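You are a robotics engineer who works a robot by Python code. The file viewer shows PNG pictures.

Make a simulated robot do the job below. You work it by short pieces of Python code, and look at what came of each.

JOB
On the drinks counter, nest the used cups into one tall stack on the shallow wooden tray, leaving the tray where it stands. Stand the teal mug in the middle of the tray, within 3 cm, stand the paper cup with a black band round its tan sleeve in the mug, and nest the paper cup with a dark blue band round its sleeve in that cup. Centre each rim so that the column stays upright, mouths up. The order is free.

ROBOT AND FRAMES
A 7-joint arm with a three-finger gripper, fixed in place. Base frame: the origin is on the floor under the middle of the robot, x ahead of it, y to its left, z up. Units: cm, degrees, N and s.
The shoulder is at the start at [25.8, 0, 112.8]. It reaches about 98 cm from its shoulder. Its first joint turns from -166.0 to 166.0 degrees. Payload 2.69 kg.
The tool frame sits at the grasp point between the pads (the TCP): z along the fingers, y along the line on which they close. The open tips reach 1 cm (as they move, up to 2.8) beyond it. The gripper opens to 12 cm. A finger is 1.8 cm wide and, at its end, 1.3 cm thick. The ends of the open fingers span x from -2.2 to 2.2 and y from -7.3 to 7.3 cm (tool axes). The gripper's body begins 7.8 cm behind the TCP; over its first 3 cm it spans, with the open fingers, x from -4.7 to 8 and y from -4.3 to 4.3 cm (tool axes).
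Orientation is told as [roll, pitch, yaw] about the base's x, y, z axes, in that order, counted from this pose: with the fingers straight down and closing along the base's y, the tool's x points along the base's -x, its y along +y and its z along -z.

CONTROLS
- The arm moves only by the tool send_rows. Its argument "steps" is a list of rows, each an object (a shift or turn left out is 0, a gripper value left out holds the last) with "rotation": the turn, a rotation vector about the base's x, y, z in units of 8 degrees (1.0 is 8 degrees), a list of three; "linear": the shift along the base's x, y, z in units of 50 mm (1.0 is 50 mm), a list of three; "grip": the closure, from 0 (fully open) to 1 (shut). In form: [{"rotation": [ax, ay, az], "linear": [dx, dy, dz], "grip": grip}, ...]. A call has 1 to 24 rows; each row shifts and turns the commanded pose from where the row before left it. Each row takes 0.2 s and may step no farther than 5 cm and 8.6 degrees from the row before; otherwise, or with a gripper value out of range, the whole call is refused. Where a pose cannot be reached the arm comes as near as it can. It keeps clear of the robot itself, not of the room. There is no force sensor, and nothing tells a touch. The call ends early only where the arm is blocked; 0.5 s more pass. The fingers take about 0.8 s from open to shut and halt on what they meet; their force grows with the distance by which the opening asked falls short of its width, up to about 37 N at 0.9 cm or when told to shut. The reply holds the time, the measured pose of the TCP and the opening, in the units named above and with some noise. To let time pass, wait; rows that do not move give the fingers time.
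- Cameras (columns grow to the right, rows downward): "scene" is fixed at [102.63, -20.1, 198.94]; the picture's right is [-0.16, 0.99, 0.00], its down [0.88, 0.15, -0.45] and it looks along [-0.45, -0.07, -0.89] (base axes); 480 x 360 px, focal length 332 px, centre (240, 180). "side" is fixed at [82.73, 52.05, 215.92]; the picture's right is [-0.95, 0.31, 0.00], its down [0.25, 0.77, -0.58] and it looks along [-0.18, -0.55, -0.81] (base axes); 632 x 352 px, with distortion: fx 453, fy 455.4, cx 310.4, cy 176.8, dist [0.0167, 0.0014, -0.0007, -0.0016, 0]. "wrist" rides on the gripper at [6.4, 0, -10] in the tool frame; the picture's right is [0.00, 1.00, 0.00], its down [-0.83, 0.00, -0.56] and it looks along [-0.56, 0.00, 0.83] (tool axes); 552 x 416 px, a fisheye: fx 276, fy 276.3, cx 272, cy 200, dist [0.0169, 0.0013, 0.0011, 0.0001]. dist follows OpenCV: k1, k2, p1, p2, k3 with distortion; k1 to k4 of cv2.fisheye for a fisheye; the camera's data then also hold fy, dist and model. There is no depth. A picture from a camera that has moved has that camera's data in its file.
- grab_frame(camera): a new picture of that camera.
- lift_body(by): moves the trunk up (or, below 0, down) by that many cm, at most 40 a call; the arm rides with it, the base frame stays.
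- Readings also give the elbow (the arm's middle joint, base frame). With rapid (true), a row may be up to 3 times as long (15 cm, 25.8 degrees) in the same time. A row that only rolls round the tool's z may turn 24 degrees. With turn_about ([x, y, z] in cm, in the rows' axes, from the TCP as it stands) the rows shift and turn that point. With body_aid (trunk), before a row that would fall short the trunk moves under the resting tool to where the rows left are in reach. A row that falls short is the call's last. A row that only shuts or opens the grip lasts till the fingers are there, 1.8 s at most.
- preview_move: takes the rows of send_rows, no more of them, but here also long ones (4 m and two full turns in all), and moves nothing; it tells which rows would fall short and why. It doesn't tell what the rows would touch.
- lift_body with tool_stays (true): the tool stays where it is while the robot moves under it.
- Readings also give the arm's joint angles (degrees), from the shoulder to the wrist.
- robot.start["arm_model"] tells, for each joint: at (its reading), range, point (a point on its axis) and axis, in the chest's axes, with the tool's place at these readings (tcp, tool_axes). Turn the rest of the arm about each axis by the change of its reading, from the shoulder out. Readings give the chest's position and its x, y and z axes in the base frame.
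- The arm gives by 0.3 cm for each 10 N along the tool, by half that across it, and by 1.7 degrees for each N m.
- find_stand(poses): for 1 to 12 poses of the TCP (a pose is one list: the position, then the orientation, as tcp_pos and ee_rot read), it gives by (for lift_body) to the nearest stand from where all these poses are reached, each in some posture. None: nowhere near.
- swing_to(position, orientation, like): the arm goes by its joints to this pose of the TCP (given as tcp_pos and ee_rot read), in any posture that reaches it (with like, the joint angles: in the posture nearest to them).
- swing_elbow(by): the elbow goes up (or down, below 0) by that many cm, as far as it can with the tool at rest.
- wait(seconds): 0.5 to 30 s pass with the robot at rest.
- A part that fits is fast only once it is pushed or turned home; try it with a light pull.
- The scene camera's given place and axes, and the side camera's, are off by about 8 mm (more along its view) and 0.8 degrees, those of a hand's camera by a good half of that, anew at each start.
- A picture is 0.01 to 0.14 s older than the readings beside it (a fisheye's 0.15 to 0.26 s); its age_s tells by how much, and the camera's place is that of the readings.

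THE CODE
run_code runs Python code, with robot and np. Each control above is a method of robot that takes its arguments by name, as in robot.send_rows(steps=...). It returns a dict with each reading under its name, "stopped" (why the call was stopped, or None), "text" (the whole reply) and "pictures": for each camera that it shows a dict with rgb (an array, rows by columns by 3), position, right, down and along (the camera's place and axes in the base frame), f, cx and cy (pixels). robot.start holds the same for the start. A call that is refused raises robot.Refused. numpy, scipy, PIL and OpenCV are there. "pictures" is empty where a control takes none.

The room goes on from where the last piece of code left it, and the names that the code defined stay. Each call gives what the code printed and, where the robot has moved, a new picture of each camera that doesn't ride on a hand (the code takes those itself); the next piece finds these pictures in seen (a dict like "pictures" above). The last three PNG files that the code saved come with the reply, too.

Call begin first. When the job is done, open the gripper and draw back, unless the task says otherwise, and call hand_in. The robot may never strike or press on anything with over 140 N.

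Request:
begin()

```text
The code runs in /workdir/runs/start0.
clock: 0.0
tcp_pos: [18.37, -36.0, 128.0]
ee_rot: [0.0, 0.0, 0.1]
grip_width: 12.02
joint angles: [87.2, -3.2, -13.9, 100.2, -0.8, 82.9, -101.0]
elbow: [25.14, -1.55, 152.5]
trunk travel left (down, up): [-42.5, 16.1]
chest position: [25.81, -0.06, 112.74]
chest axes: [[1.0, 0.0004, -0.0004], [-0.0004, 1.0, 0.0003], [0.0004, -0.0003, 1.0]]
at 0 s; pictures: scene, side
```

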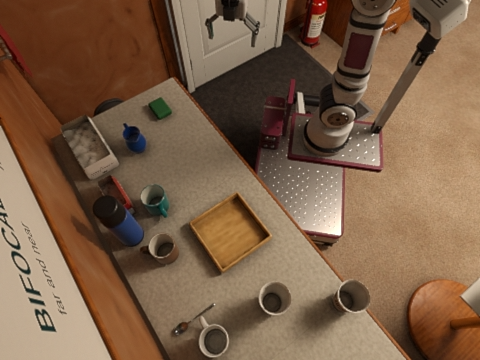

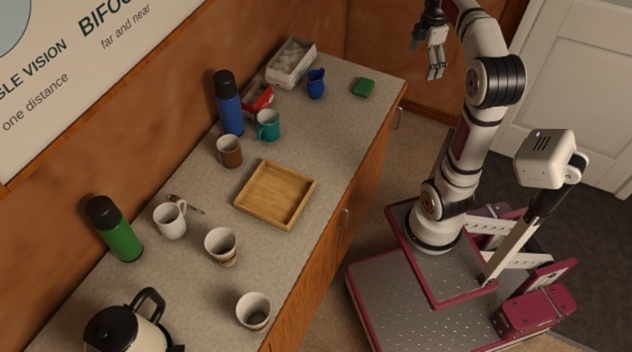

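```python
from PIL import Image
import cv2, pprint
for k,v in robot.start.items():
    if k!='pictures': print(k, v)
for c,p in robot.start['pictures'].items():
    print(c,{k:v for k,v in p.items() if k!='rgb'})
    im=Image.fromarray(p['rgb']); im.resize((im.width*3,im.height*3),Image.LANCZOS).save(c+'_big.png')
w=robot.grab_frame(camera='wrist')
print(w)
Image.fromarray(w['pictures']['wrist']['rgb']).save('w.png')
```

```text
stopped None
text clock: 0.0
tcp_pos: [18.37, -36.0, 128.0]
ee_rot: [0.0, 0.0, 0.1]
grip_width: 12.02
joint angles: [87.2, -3.2, -13.9, 100.2, -0.8, 82.9, -101.0]
elbow: [25.14, -1.55, 152.5]
trunk travel left (down, up): [-42.5, 16.1]
chest position: [25.81, -0.06, 112.74]
chest axes: [[1.0, 0.0004, -0.0004], [-0.0004, 1.0, 0.0003], [0.0004, -0.0003, 1.0]]
clock 0.0
tcp_pos [18.37, -36.0, 128.0]
ee_rot [0.0, 0.0, 0.1]
grip_width 12.02
joint angles [87.2, -3.2, -13.9, 100.2, -0.8, 82.9, -101.0]
elbow [25.14, -1.55, 152.5]
trunk travel left (down, up) [-42.5, 16.1]
chest position [25.81, -0.06, 112.74]
chest axes [[1.0, 0.0004, -0.0004], [-0.0004, 1.0, 0.0003], [0.0004, -0.0003, 1.0]]
arm_model {'at': [87.21, -3.18, -13.91, 100.18, -0.77, 82.9, -101.03], 'range': [[-164.0, 164.0], [-84.0, 118.0], [-147.0, 147.0], [2.0, 147.0], [-164.0, 164.0], [-115.0, 115.0], [-172.0, 172.0]], 'point': [[-0.04, 0.03, -15.65], [-0.05, 0.03, 0.13], [-0.08, 0.69, 11.88], [-0.91, -1.56, 39.5], [-3.16, -12.86, 41.95], [-7.64, -35.9, 39.03], [-7.64, -35.9, 32.03]], 'axis': [[0.0004, -0.0003, -1.0], [0.9988, 0.0487, 0.0004], [-0.0031, 0.0557, 0.9984], [0.9812, -0.1924, 0.0138], [-0.1893, -0.9741, -0.1234], [0.9816, -0.1908, 0.0004], [0.0003, -0.0004, -1.0]], 'slides': [False, False, False, False, False, False, False], 'tcp': [-7.63, -35.91, 15.49], 'tool_axes': [[-1.0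, -0.0005, -0.0003], [-0.0005, 1.0, -0.0004], [0.0003, -0.0004, -1.0]]}
scene {'position': array([102.63, -20.1 , 198.94]), 'right': array([-0.1633,  0.9866,  0.    ]), 'down': array([ 0.8801,  0.1457, -0.4519]), 'along': array([-0.4458, -0.0738, -0.8921]), 'f': 332.4, 'cx': 240.0, 'cy': 180.0, 'age_s': 0.111}
wrist {'position': array([ 11.88, -36.03, 138.05]), 'right': array([-5.4e-03,  1.0e+00, -5.0e-04]), 'down': array([0.8318, 0.0048, 0.5551]), 'along': array([ 0.5551,  0.0026, -0.8318]), 'f': 276.0, 'cx': 272.0, 'cy': 200.0, 'fy': 276.3, 'dist': array([0.0169, 0.0013, 0.0011, 0.0001]), 'model': 'fisheye', 'age_s': 0.211}
side {'position': array([ 82.73,  52.05, 215.92]), 'right': array([-0.9501,  0.3119,  0.    ]), 'down': array([ 0.254 ,  0.7738, -0.5803]), 'along': array([-0.181 , -0.5513, -0.8144]), 'f': 453.0, 'cx': 310.4, 'cy': 176.8, 'fy': 455.4, 'dist': array([ 0.0167,  0.0014, -0.0007, -0.0016,  0.    ]), 'model': 'radial', 'age_s': 0.107}
{'stopped': None, 'text': 'taken', 'taken': '', 'pictures': {'wrist': {'position': array([ 11.88, -36.03, 138.05]), 'right': array([-5.4e-03,  1.0e+00, -5.0e-04]), 'down': array([0.8318, 0.0048, 0.5551]), 'along': array([ 0.5551,  0.0026, -0.8318]), 'f': 276.0, 'cx': 272.0, 'cy': 200.0, 'fy': 276.3, 'dist': array([0.0169, 0.0013, 0.0011, 0.0001]), 'model': 'fisheye', 'age_s': 0.211, 'rgb': array([[[0, 0, 0],
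        [1, 1, 1],
        [0, 0, 0],
        ...,
        [2, 1, 1],
        [0, 0, 0],
        [0, 0, 0]],

       [[0, 0, 0],
        [0, 0, 1],
        [1, 0, 1],
        ...,
        [0, 0, 0],
        [0, 0, 0],
        [1, 0, 0]],

       [[0, 0, 1],
        [1, 1, 1],
        [0, 0, 0],
        ...,
        [1, 1, 1],
        [0, 0, 0],
        [1, 0, 1]],

       ...,

       [[1, 1, 0],
        [0, 0, 0],
        [0, 0, 0],
        ...,
        [0, 0, 0],
        [0, 0, 0],
        [0, 0, 0]],

       [[0, 0, 1],
        [0, 0, 1],
        [1, 0, 1],
        ...,
        [0, 0, 0],
        [0, 0, 0],
        [0, 1, 1]],

       [[0, 0, 0],
        [0, 0, 0],
        [0, 0, 1],
        ...,
        [0, 1, 0],
        [0, 0, 0],
        [0, 1, 1]]], shape=(416, 552, 3), dtype=uint8)}}}
at 0 s; pictures: wrist_big.png, side_big.png, w.png
```

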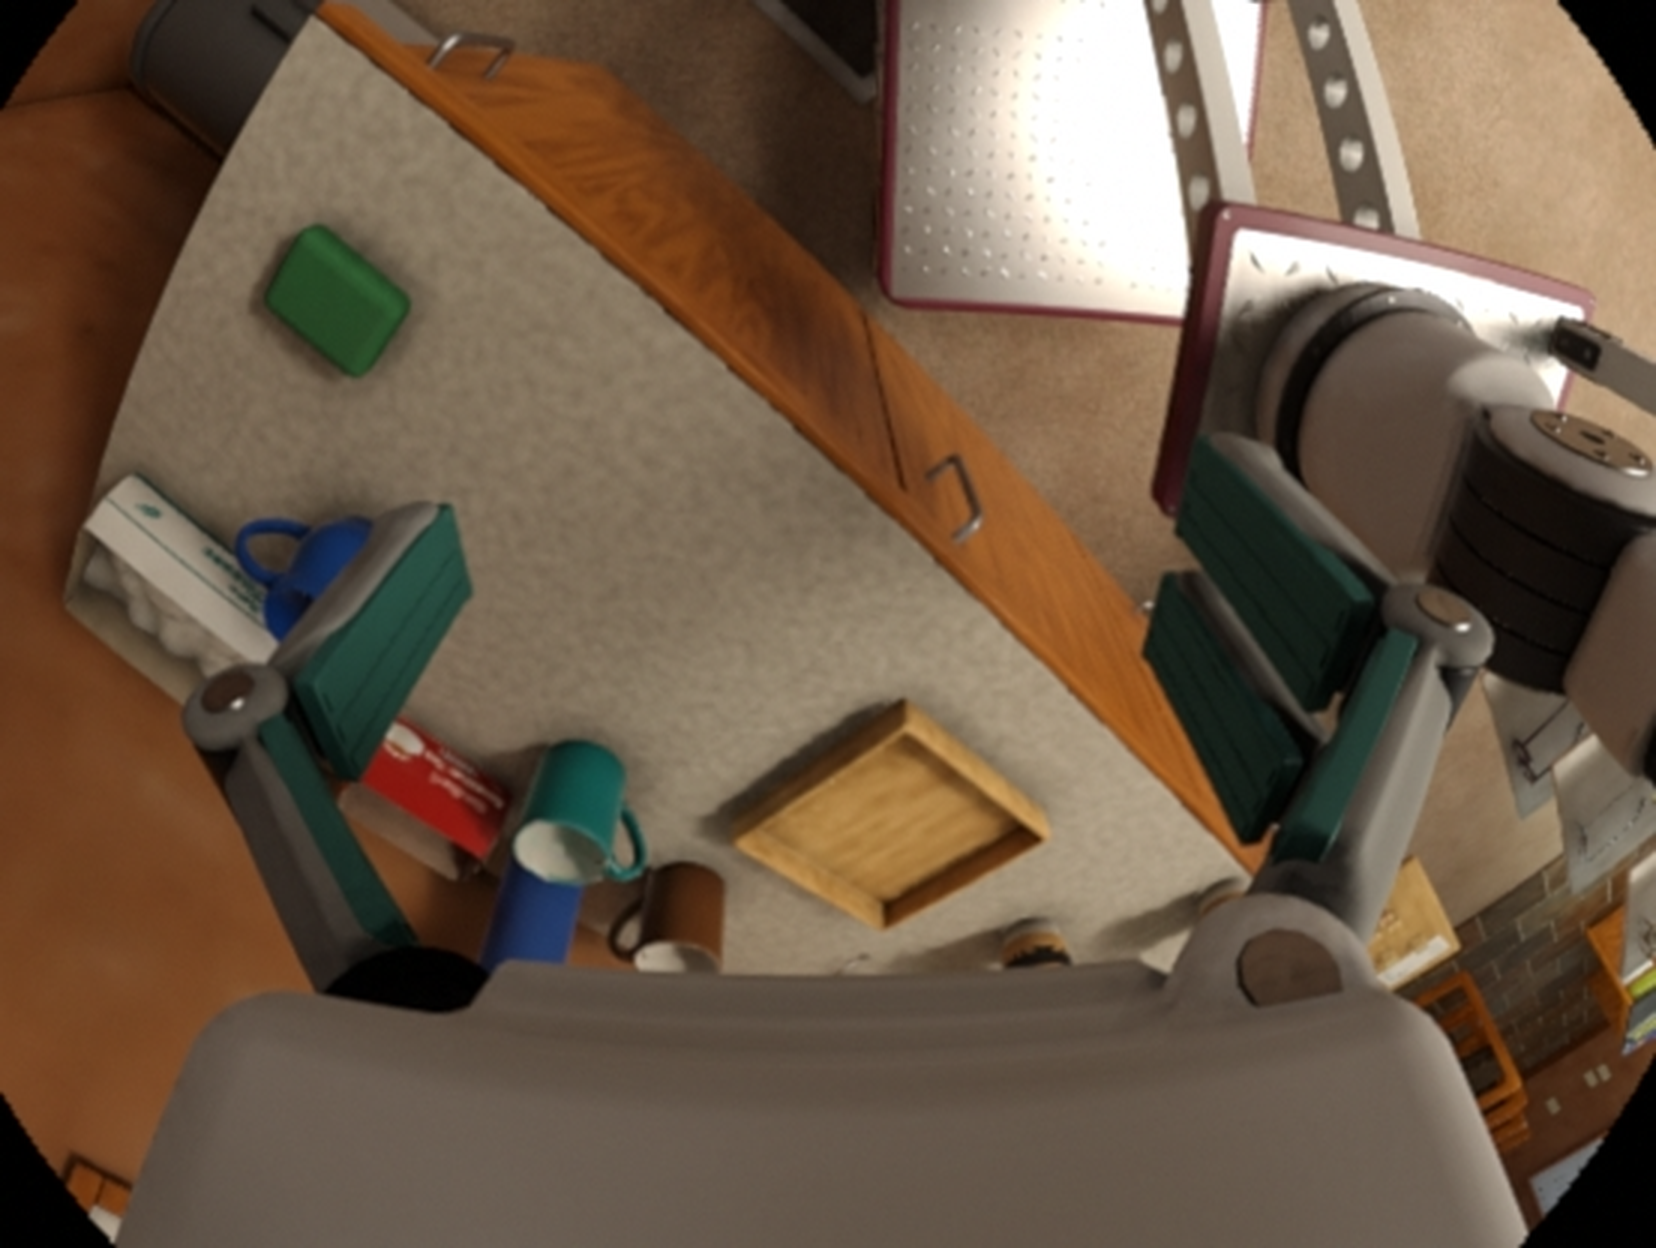

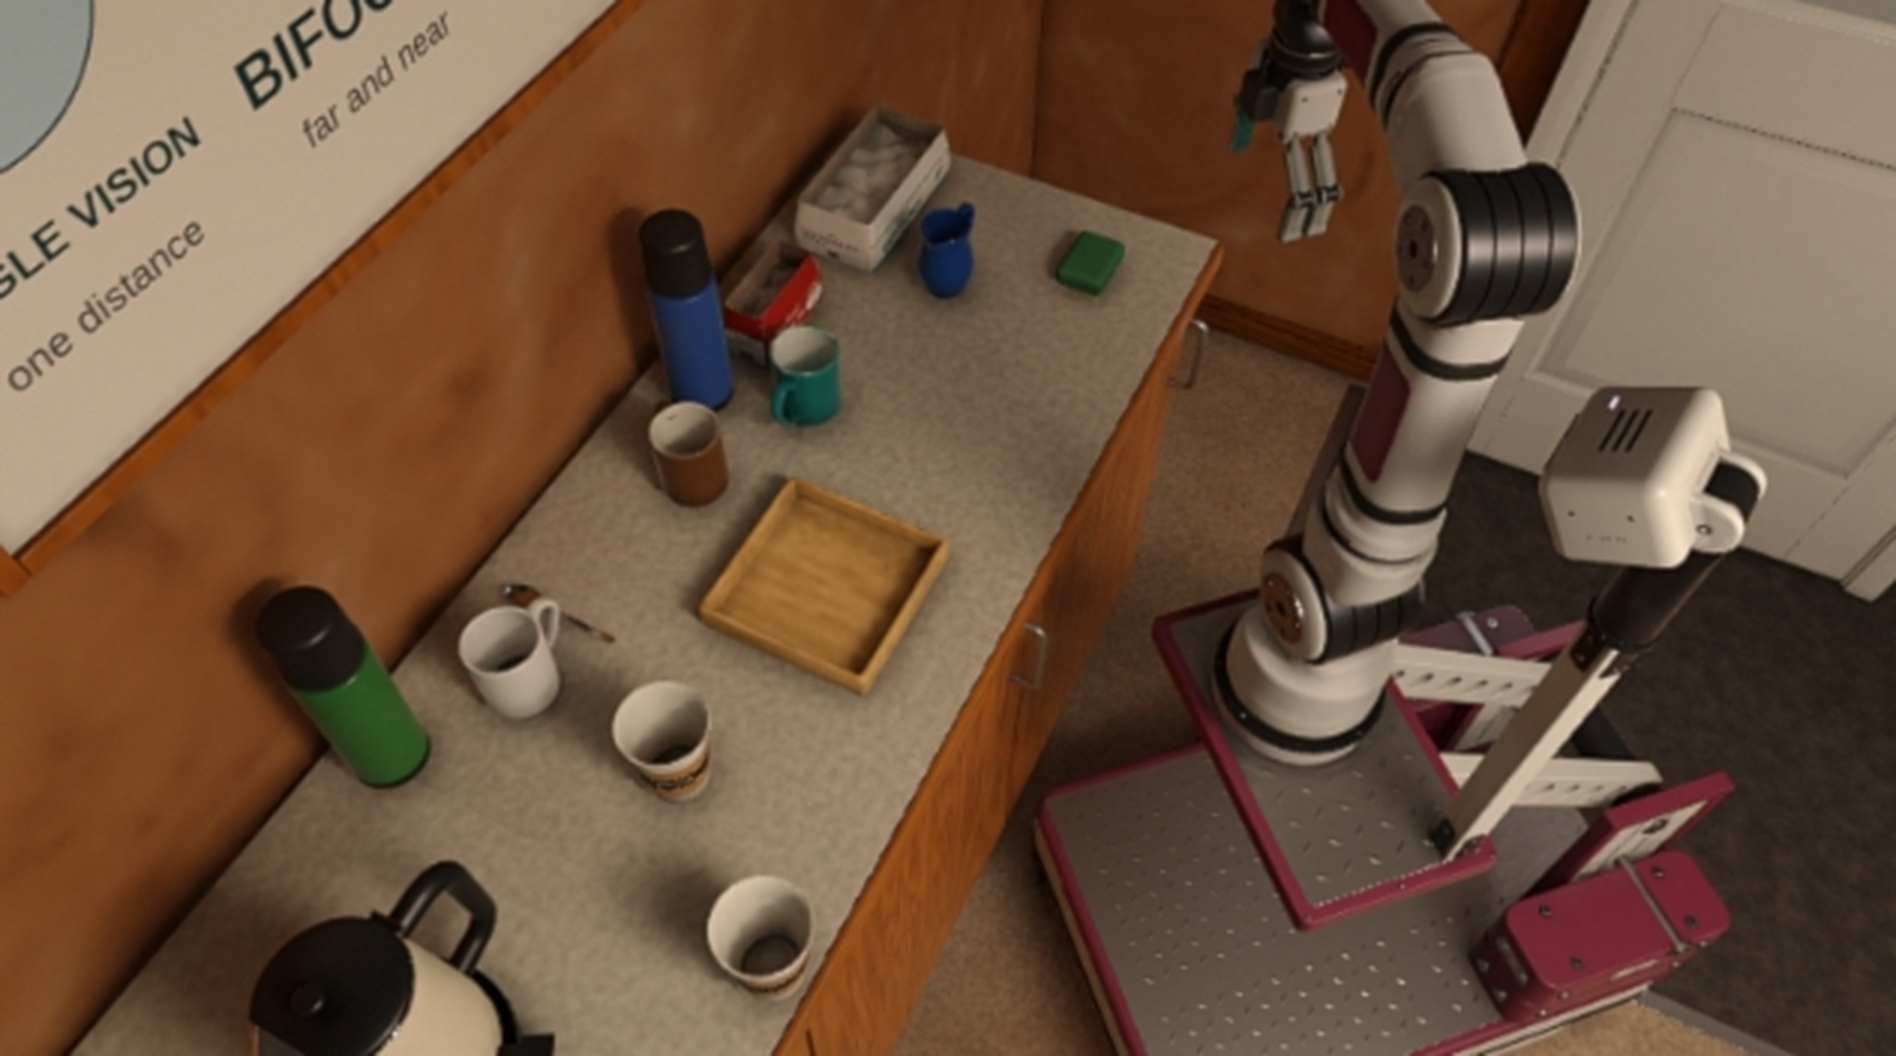

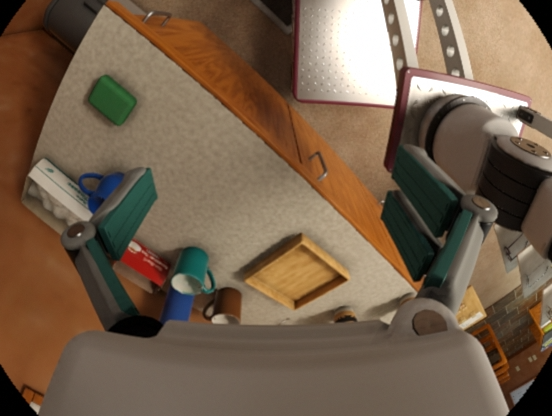

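View /workdir/runs/start0/scene_big.png

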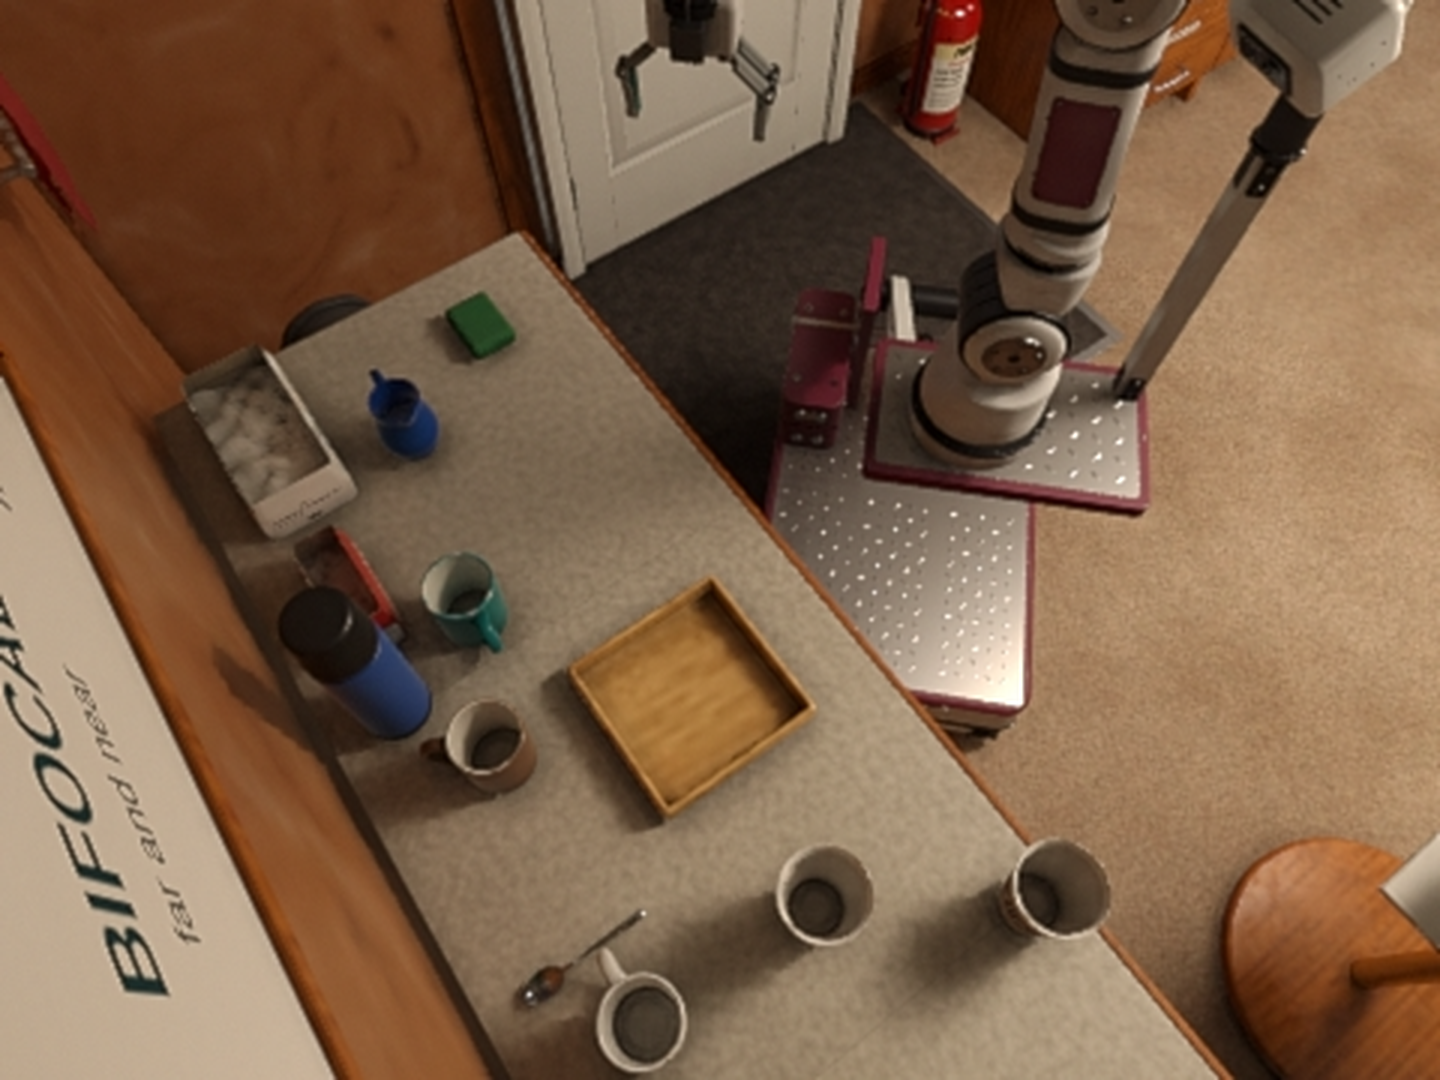

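```python
from scipy.spatial.transform import Rotation as Rot
from scipy.optimize import least_squares
np.set_printoptions(precision=2,suppress=True,linewidth=150)
def camR(p): return np.array([p['right'],p['down'],p['along']],float)
def proj(p,X):
    X=np.atleast_2d(np.array(X,float)); c=(X-p['position'])@camR(p).T
    m=p.get('model'); fx=p['f']; fy=p.get('fy',fx)
    if m=='fisheye':
        r=np.hypot(c[:,0],c[:,1])+1e-12; th=np.arctan2(r,c[:,2]); k=p['dist']
        td=th*(1+k[0]*th**2+k[1]*th**4+k[2]*th**6+k[3]*th**8)
        x=c[:,0]/r*td; y=c[:,1]/r*td
    else:
        x=c[:,0]/c[:,2]; y=c[:,1]/c[:,2]
        if m=='radial':
            k1,k2,p1,p2,k3=p['dist']; r2=x*x+y*y; s=1+k1*r2+k2*r2**2+k3*r2**3
            x,y=x*s+2*p1*x*y+p2*(r2+2*x*x), y*s+p1*(r2+2*y*y)+2*p2*x*y
    return np.c_[fx*x+p['cx'],fy*y+p['cy']]
def ray(p,uv):
    m=p.get('model'); fx=p['f']; fy=p.get('fy',fx)
    x=(uv[0]-p['cx'])/fx; y=(uv[1]-p['cy'])/fy
    if m=='fisheye':
        td=np.hypot(x,y)+1e-12; th=td; k=p['dist']
        for i in range(20): th=td/(1+k[0]*th**2+k[1]*th**4+k[2]*th**6+k[3]*th**8)
        d=np.array([x/td*np.sin(th),y/td*np.sin(th),np.cos(th)])
    else:
        if m=='radial':
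            q=cv2.undistortPoints(np.array([[[x,y]]]),np.eye(3),np.array(p['dist']))[0,0]; x,y=q
        d=np.array([x,y,1.]); d/=np.linalg.norm(d)
    return camR(p).T@d
def tri(obs):
    A=np.zeros((3,3)); b=np.zeros(3)
    for p,uv in obs:
        d=ray(p,uv); M=np.eye(3)-np.outer(d,d); A+=M; b+=M@p['position']
    X=np.linalg.solve(A,b)
    return X,[float(np.linalg.norm(np.cross(X-p['position'],ray(p,uv)))) for p,uv in obs]
def onz(p,uv,z):
    d=ray(p,uv); return p['position']+d*(z-p['position'][2])/d[2]
P0=robot.start['pictures']; sc,sd,wr=P0['scene'],P0['side'],P0['wrist']
pts={'trayA':[(711,578),(948,541),(905,701)],'trayB':[(570,670),(792,479),(735,836)],'trayC':[(667,815),(699,610),(884,928)],'trayD':[(816,708),(866,689),(1049,831)],
'mugrim':[(459,585),(804,349),(560,851)],'cup1rim':[(824,895),(662,723)],'cup2rim':[(1061,889),(759,927)],'corner':[(521,232),(1220,242),(318,10)],
'thermostop':[(316,620),(671,233)],'brownrim':[(484,737),(685,428)],'white':[(641,1021),(500,638)],'spoonend':[(643,914),(611,639)],'sponge':[(480,322),(1091,258),(337,297)]}
for k,v in pts.items():
    X,e=tri([(p,np.array(u)/3) for p,u in zip([sc,sd,wr],v)]); print(k,X,np.array(e))
```

```text
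trayA [ 53.42 -29.59  90.69] [0.41 1.   0.82]
trayB [ 67.97 -43.17  91.64] [0.15 0.66 0.55]
trayC [ 82.03 -29.27  91.74] [0.13 0.5  0.44]
trayD [ 67.75 -15.09  91.31] [0.1  0.17 0.12]
mugrim [ 62.56 -56.16  98.34] [0.17 0.54 0.4 ]
cup1rim [ 88.45 -12.62 100.79] [0.25 0.25]
cup2rim [ 84.38   9.22 100.9 ] [0.18 0.18]
corner [  2.6  -66.24  89.11] [0.06 0.45 0.42]
thermostop [ 74.77 -61.67 115.39] [0.04 0.04]
brownrim [ 78.71 -48.45  99.36] [0.25 0.25]
white [101.72 -27.43  99.83] [0.17 0.17]
spoonend [ 91.97 -29.85  90.71] [0.15 0.15]
sponge [ 21.08 -66.86  90.79] [0.07 0.71 0.7 ]
at 0 s; pictures: none, as the robot has not moved
```

```python
R0=np.diag([-1.,1,-1])
def Rof(rpy): return Rot.from_euler('xyz',rpy,degrees=True).as_matrix()@R0
def rpyof(R): return Rot.from_matrix(R@R0.T).as_euler('xyz',degrees=True)
state={'r':robot.start,'grip':0.0}
def show(r):
    print({k:r.get(k) for k in ['clock','tcp_pos','ee_rot','grip_width','joint angles','elbow','stopped']})
def mkrows(p0,Rr0,p1,R1,v=3.0,w=6.0,ease=True):
    d=np.array(p1,float)-p0; rv=Rot.from_matrix(R1@Rr0.T).as_rotvec(degrees=True)
    n=max(1,int(np.ceil(max(np.linalg.norm(d)/v,np.linalg.norm(rv)/w))))
    if ease and n>=3:
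        wts=np.array([0.33,0.67]+[1]*(n-2)+[0.67,0.33])
    else: wts=np.ones(n)
    wts=wts/wts.sum()
    return [{'linear':(d*a/5).tolist(),'rotation':(rv*a/8).tolist()} for a in wts]
def cur():
    r=state['r']; return np.array(r['tcp_pos'],float),Rof(r['ee_rot'])
def send(rows,**kw):
    for i in range(0,len(rows),24):
        r=robot.send_rows(steps=rows[i:i+24],**kw); state['r']=r
        if r['stopped']: print('STOPPED',r['text']); break
    return r
def go(p,rpy=None,v=3.0,w=6.0,pv=False,quiet=False):
    p0,Rc=cur(); R1=Rc if rpy is None else Rof(rpy)
    rows=mkrows(p0,Rc,p,R1,v,w)
    if pv:
        print(robot.preview_move(steps=mkrows(p0,Rc,p,R1,5,8,False)[:24])['text']); return
    r=send(rows)
    if not quiet: show(r)
    return r
def grip(g,n=1):
    r=send([{'grip':g}]*n); state['grip']=g; show(r); return r
shots={}
def snap(name,cam='wrist',scale=2,save=True):
    p=robot.grab_frame(camera=cam)['pictures'][cam]; p=dict(p); p['tcp']=cur(); shots[name]=p
    if save:
        im=Image.fromarray(p['rgb']); im.resize((im.width*scale,im.height*scale),Image.LANCZOS).save(name+'.png')
    return p
def crop(p,box,name,s=6,ov=None,gamma=1.0):
    x0,y0,x1,y1=box; a=p['rgb'][y0:y1,x0:x1]
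    if gamma!=1: a=(255*(a/255.)**gamma).astype(np.uint8)
    a=cv2.resize(a,None,fx=s,fy=s,interpolation=cv2.INTER_CUBIC).copy()
    for uv,col in (ov or []):
        for u,v in uv: cv2.circle(a,(int(round((u-x0)*s)),int(round((v-y0)*s))),1,col,-1)
    if name: Image.fromarray(a).save(name+'.png')
    return a
for nm,uv in {'front':(1230,1080),'back1':(500,1080),'back2':(160,415)}.items(): print(nm,onz(sc,np.array(uv)/3,89))
print('green',onz(sd,np.array((390,750))/3,89),'kettle',onz(sd,np.array((430,1020))/3,92))
go([60,-10,122],[0,0,0],pv=True)
```

```text
front [97.53 29.19 89.  ]
back1 [109.09 -40.66  89.  ]
back2 [  41.52 -105.12   89.  ]
green [115.77 -25.01  89.  ] kettle [114.01   4.78  92.  ]
every row is in reach
at 0 s; pictures: scene, side
```

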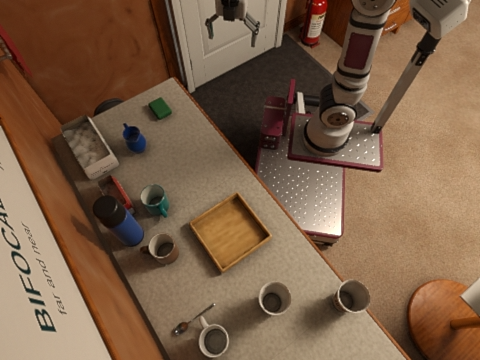

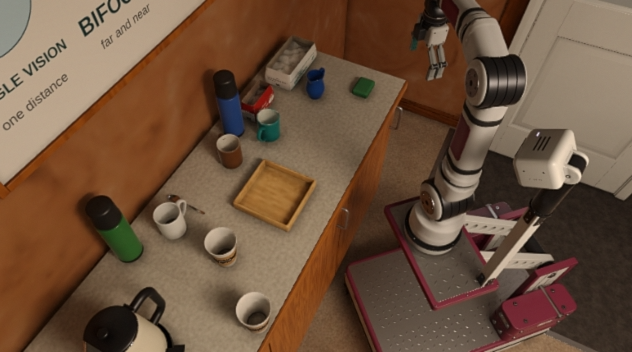

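```python
go([50,-36,126],[0,0,0])
snap('v0')
go([66,-3,114],[0,-15,0])
snap('v1')
```

```text
{'clock': 3.6, 'tcp_pos': [49.95, -36.1, 126.17], 'ee_rot': [0.0, 0.0, 0.0], 'grip_width': 12.02, 'joint angles': [61.9, 6.6, 6.3, 92.0, -0.7, 81.4, -55.5], 'elbow': [30.18, -7.14, 151.41], 'stopped': None}
{'clock': 7.5, 'tcp_pos': [65.86, -2.93, 113.85], 'ee_rot': [0.2, -14.7, -0.2], 'grip_width': 12.02, 'joint angles': [42.3, -2.2, 36.4, 124.0, 4.2, 43.1, -8.1], 'elbow': [28.43, 0.41, 152.19], 'stopped': None}
at 8 s; pictures: scene, side, v0.png, v1.png
```

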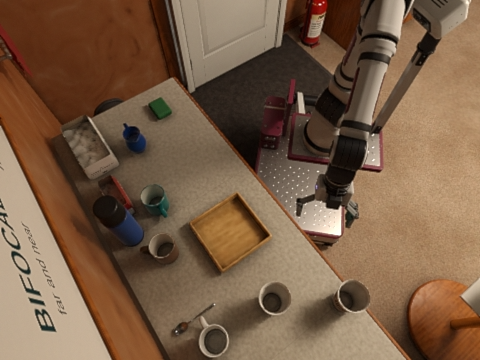

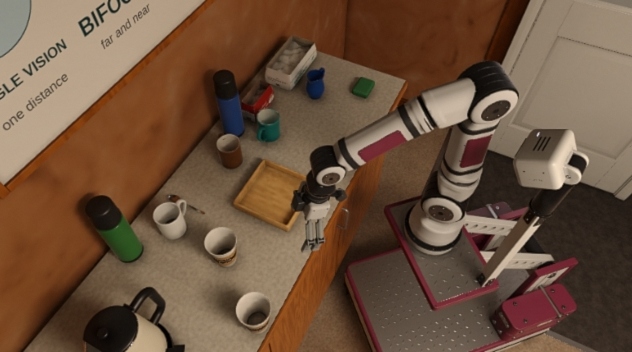

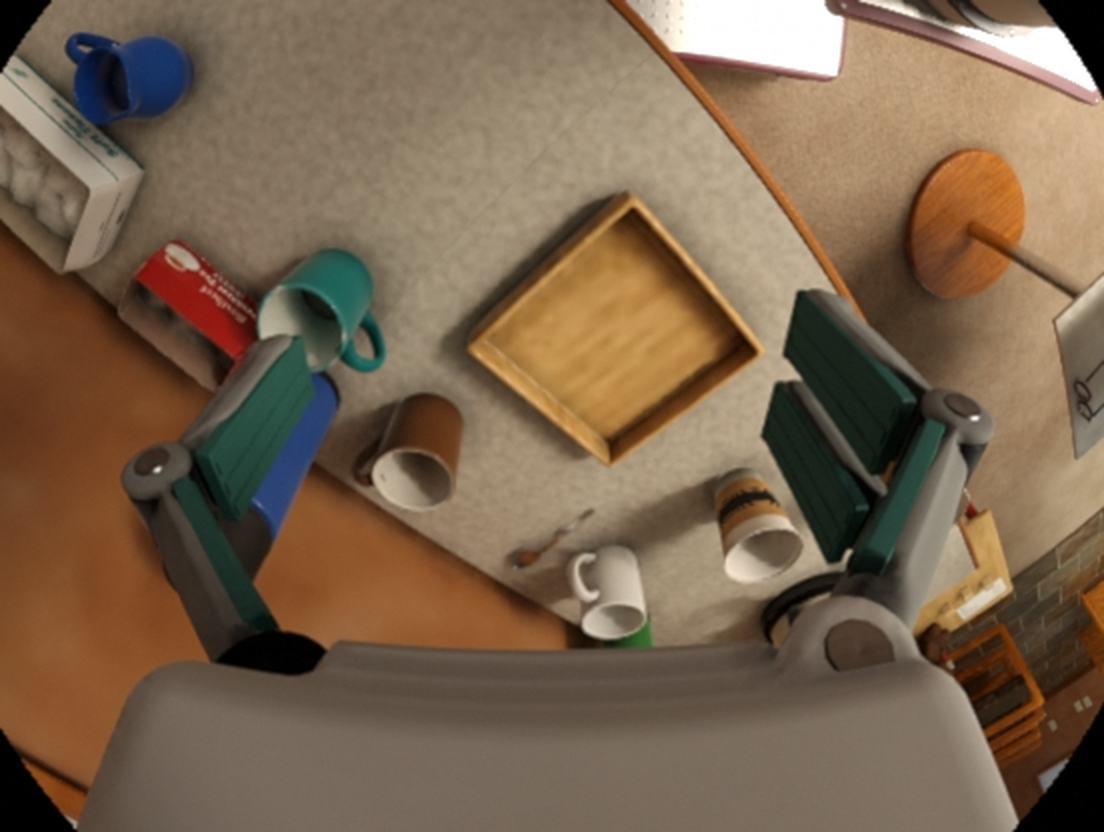

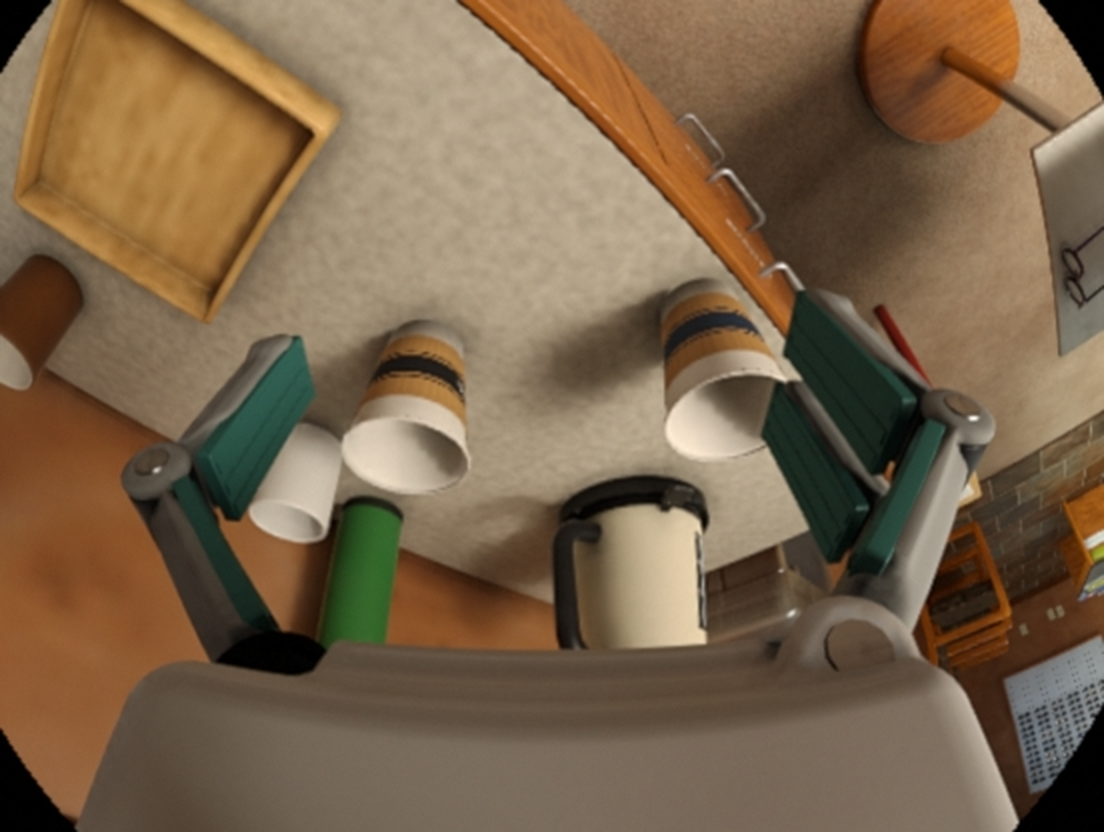

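```python
go([80,9,113],[0,0,0]); robot.wait(seconds=0.5); snap('b0')
go([84,-12.5,113],[0,0,0]); robot.wait(seconds=0.5); snap('k0')
go([88,-8.5,113],[0,0,-90],w=8); robot.wait(seconds=0.5); snap('k1')
```

```text
{'clock': 9.7, 'tcp_pos': [80.08, 9.01, 113.08], 'ee_rot': [-0.3, -0.2, -0.1], 'grip_width': 12.02, 'joint angles': [16.5, 31.2, 39.0, 85.0, -20.6, 70.8, 25.3], 'elbow': [48.56, -4.21, 144.85], 'stopped': None}
{'clock': 13.2, 'tcp_pos': [83.91, -12.42, 113.15], 'ee_rot': [0.2, 0.0, 0.1], 'grip_width': 12.02, 'joint angles': [32.9, 37.5, 35.6, 73.4, -21.2, 75.6, 2.1], 'elbow': [49.23, -12.37, 142.24], 'stopped': None}
{'clock': 16.8, 'tcp_pos': [88.11, -8.44, 113.01], 'ee_rot': [-0.2, 0.2, -90.0], 'grip_width': 12.02, 'joint angles': [15.6, 40.4, 15.0, 63.0, -9.8, 77.8, 88.0], 'elbow': [53.12, -6.74, 140.47], 'stopped': None}
at 17 s; pictures: scene, side, b0.png, k0.png, k1.png
```

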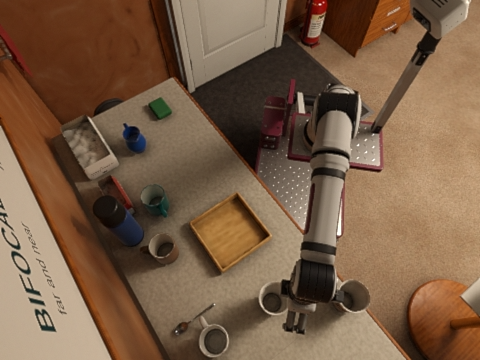

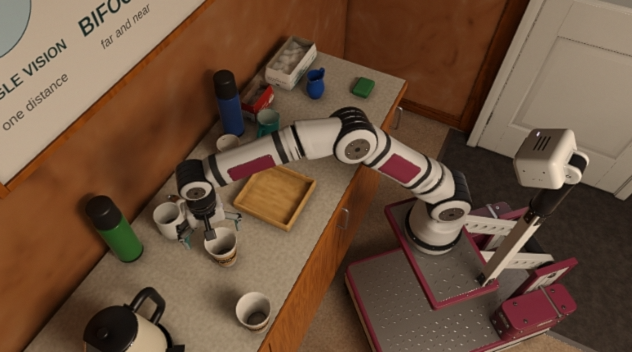

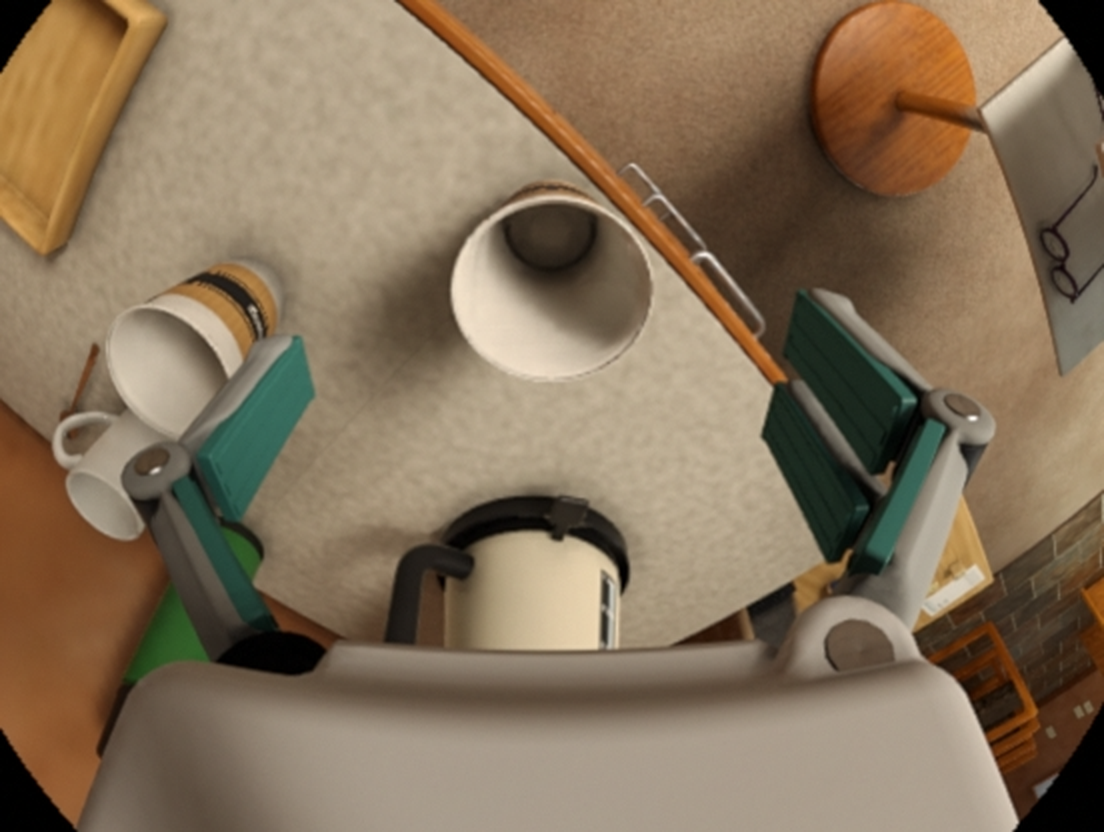

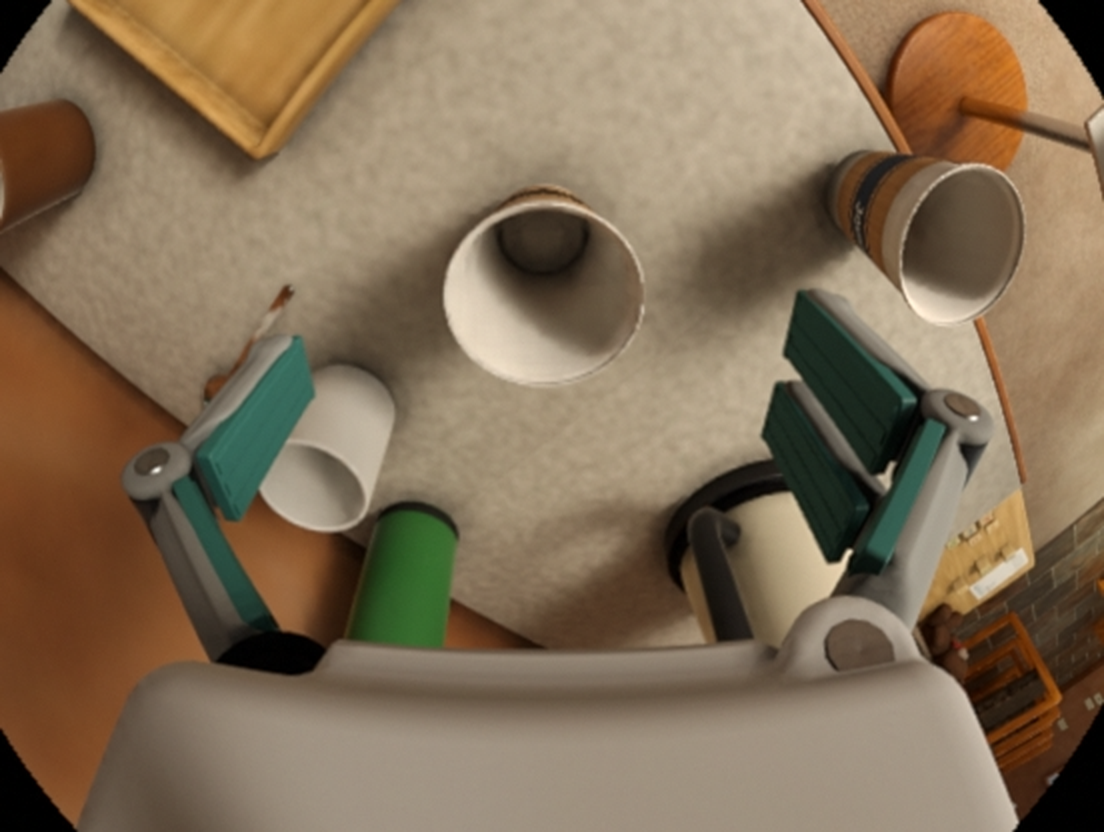

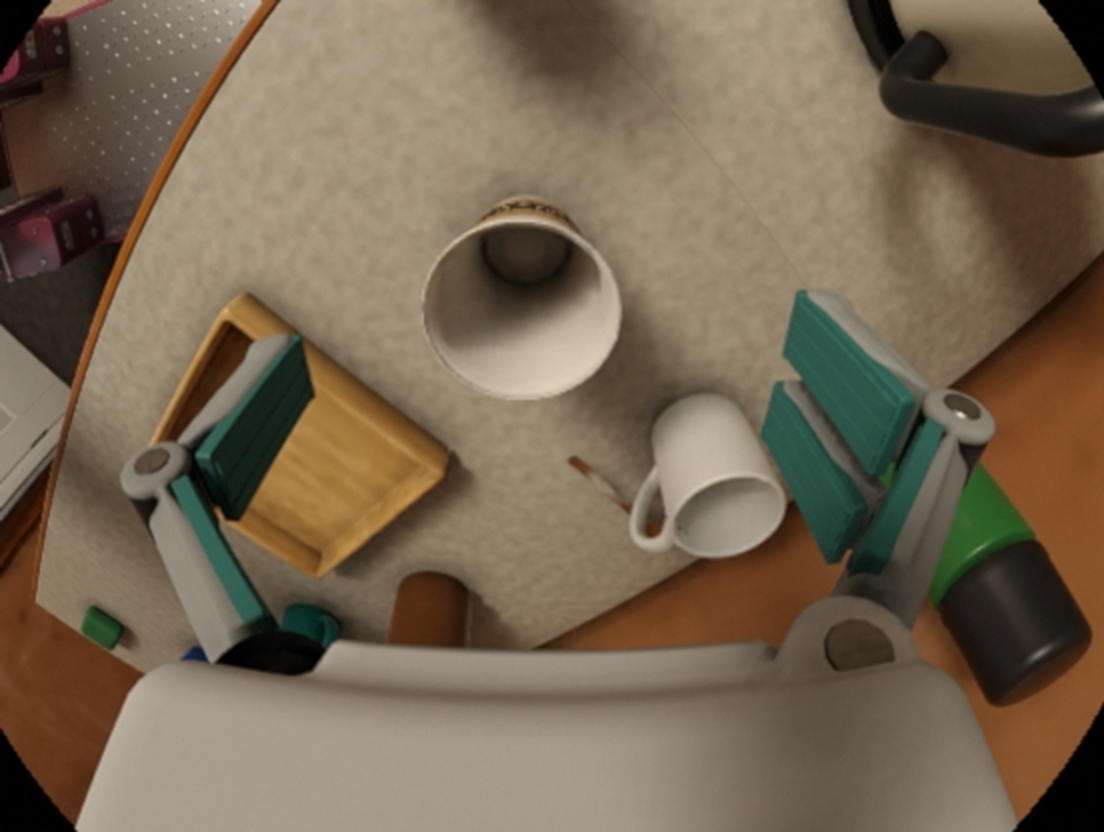

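```python
go([88,-16.5,113],[0,0,0],w=8,quiet=True); go([88,-16.5,113],[0,0,90],w=8); robot.wait(seconds=0.5); snap('k2')
go([62,-29.3,113],[0,0,0],w=8); robot.wait(seconds=0.5); snap('t0')
go([58,-52,112],[0,0,-45],w=8); robot.wait(seconds=0.5); snap('m0')
```

```text
{'clock': 23.7, 'tcp_pos': [87.87, -16.49, 112.97], 'ee_rot': [0.2, -0.2, 89.9], 'grip_width': 12.02, 'joint angles': [37.8, 49.4, 51.4, 58.5, -36.3, 86.4, -85.8], 'elbow': [52.94, -16.82, 136.18], 'stopped': None}
{'clock': 27.5, 'tcp_pos': [61.93, -29.36, 113.06], 'ee_rot': [0.1, -0.2, 0.2], 'grip_width': 12.02, 'joint angles': [69.9, 17.0, 37.1, 103.0, -11.2, 63.5, -29.3], 'elbow': [33.31, -12.81, 148.78], 'stopped': None}
{'clock': 30.4, 'tcp_pos': [57.86, -52.0, 111.92], 'ee_rot': [-0.2, 0.0, -45.2], 'grip_width': 12.02, 'joint angles': [69.6, 38.1, 20.3, 69.8, -13.1, 74.3, -4.6], 'elbow': [36.4, -25.03, 141.54], 'stopped': None}
at 31 s; pictures: scene, side, k2.png, t0.png, m0.png
```

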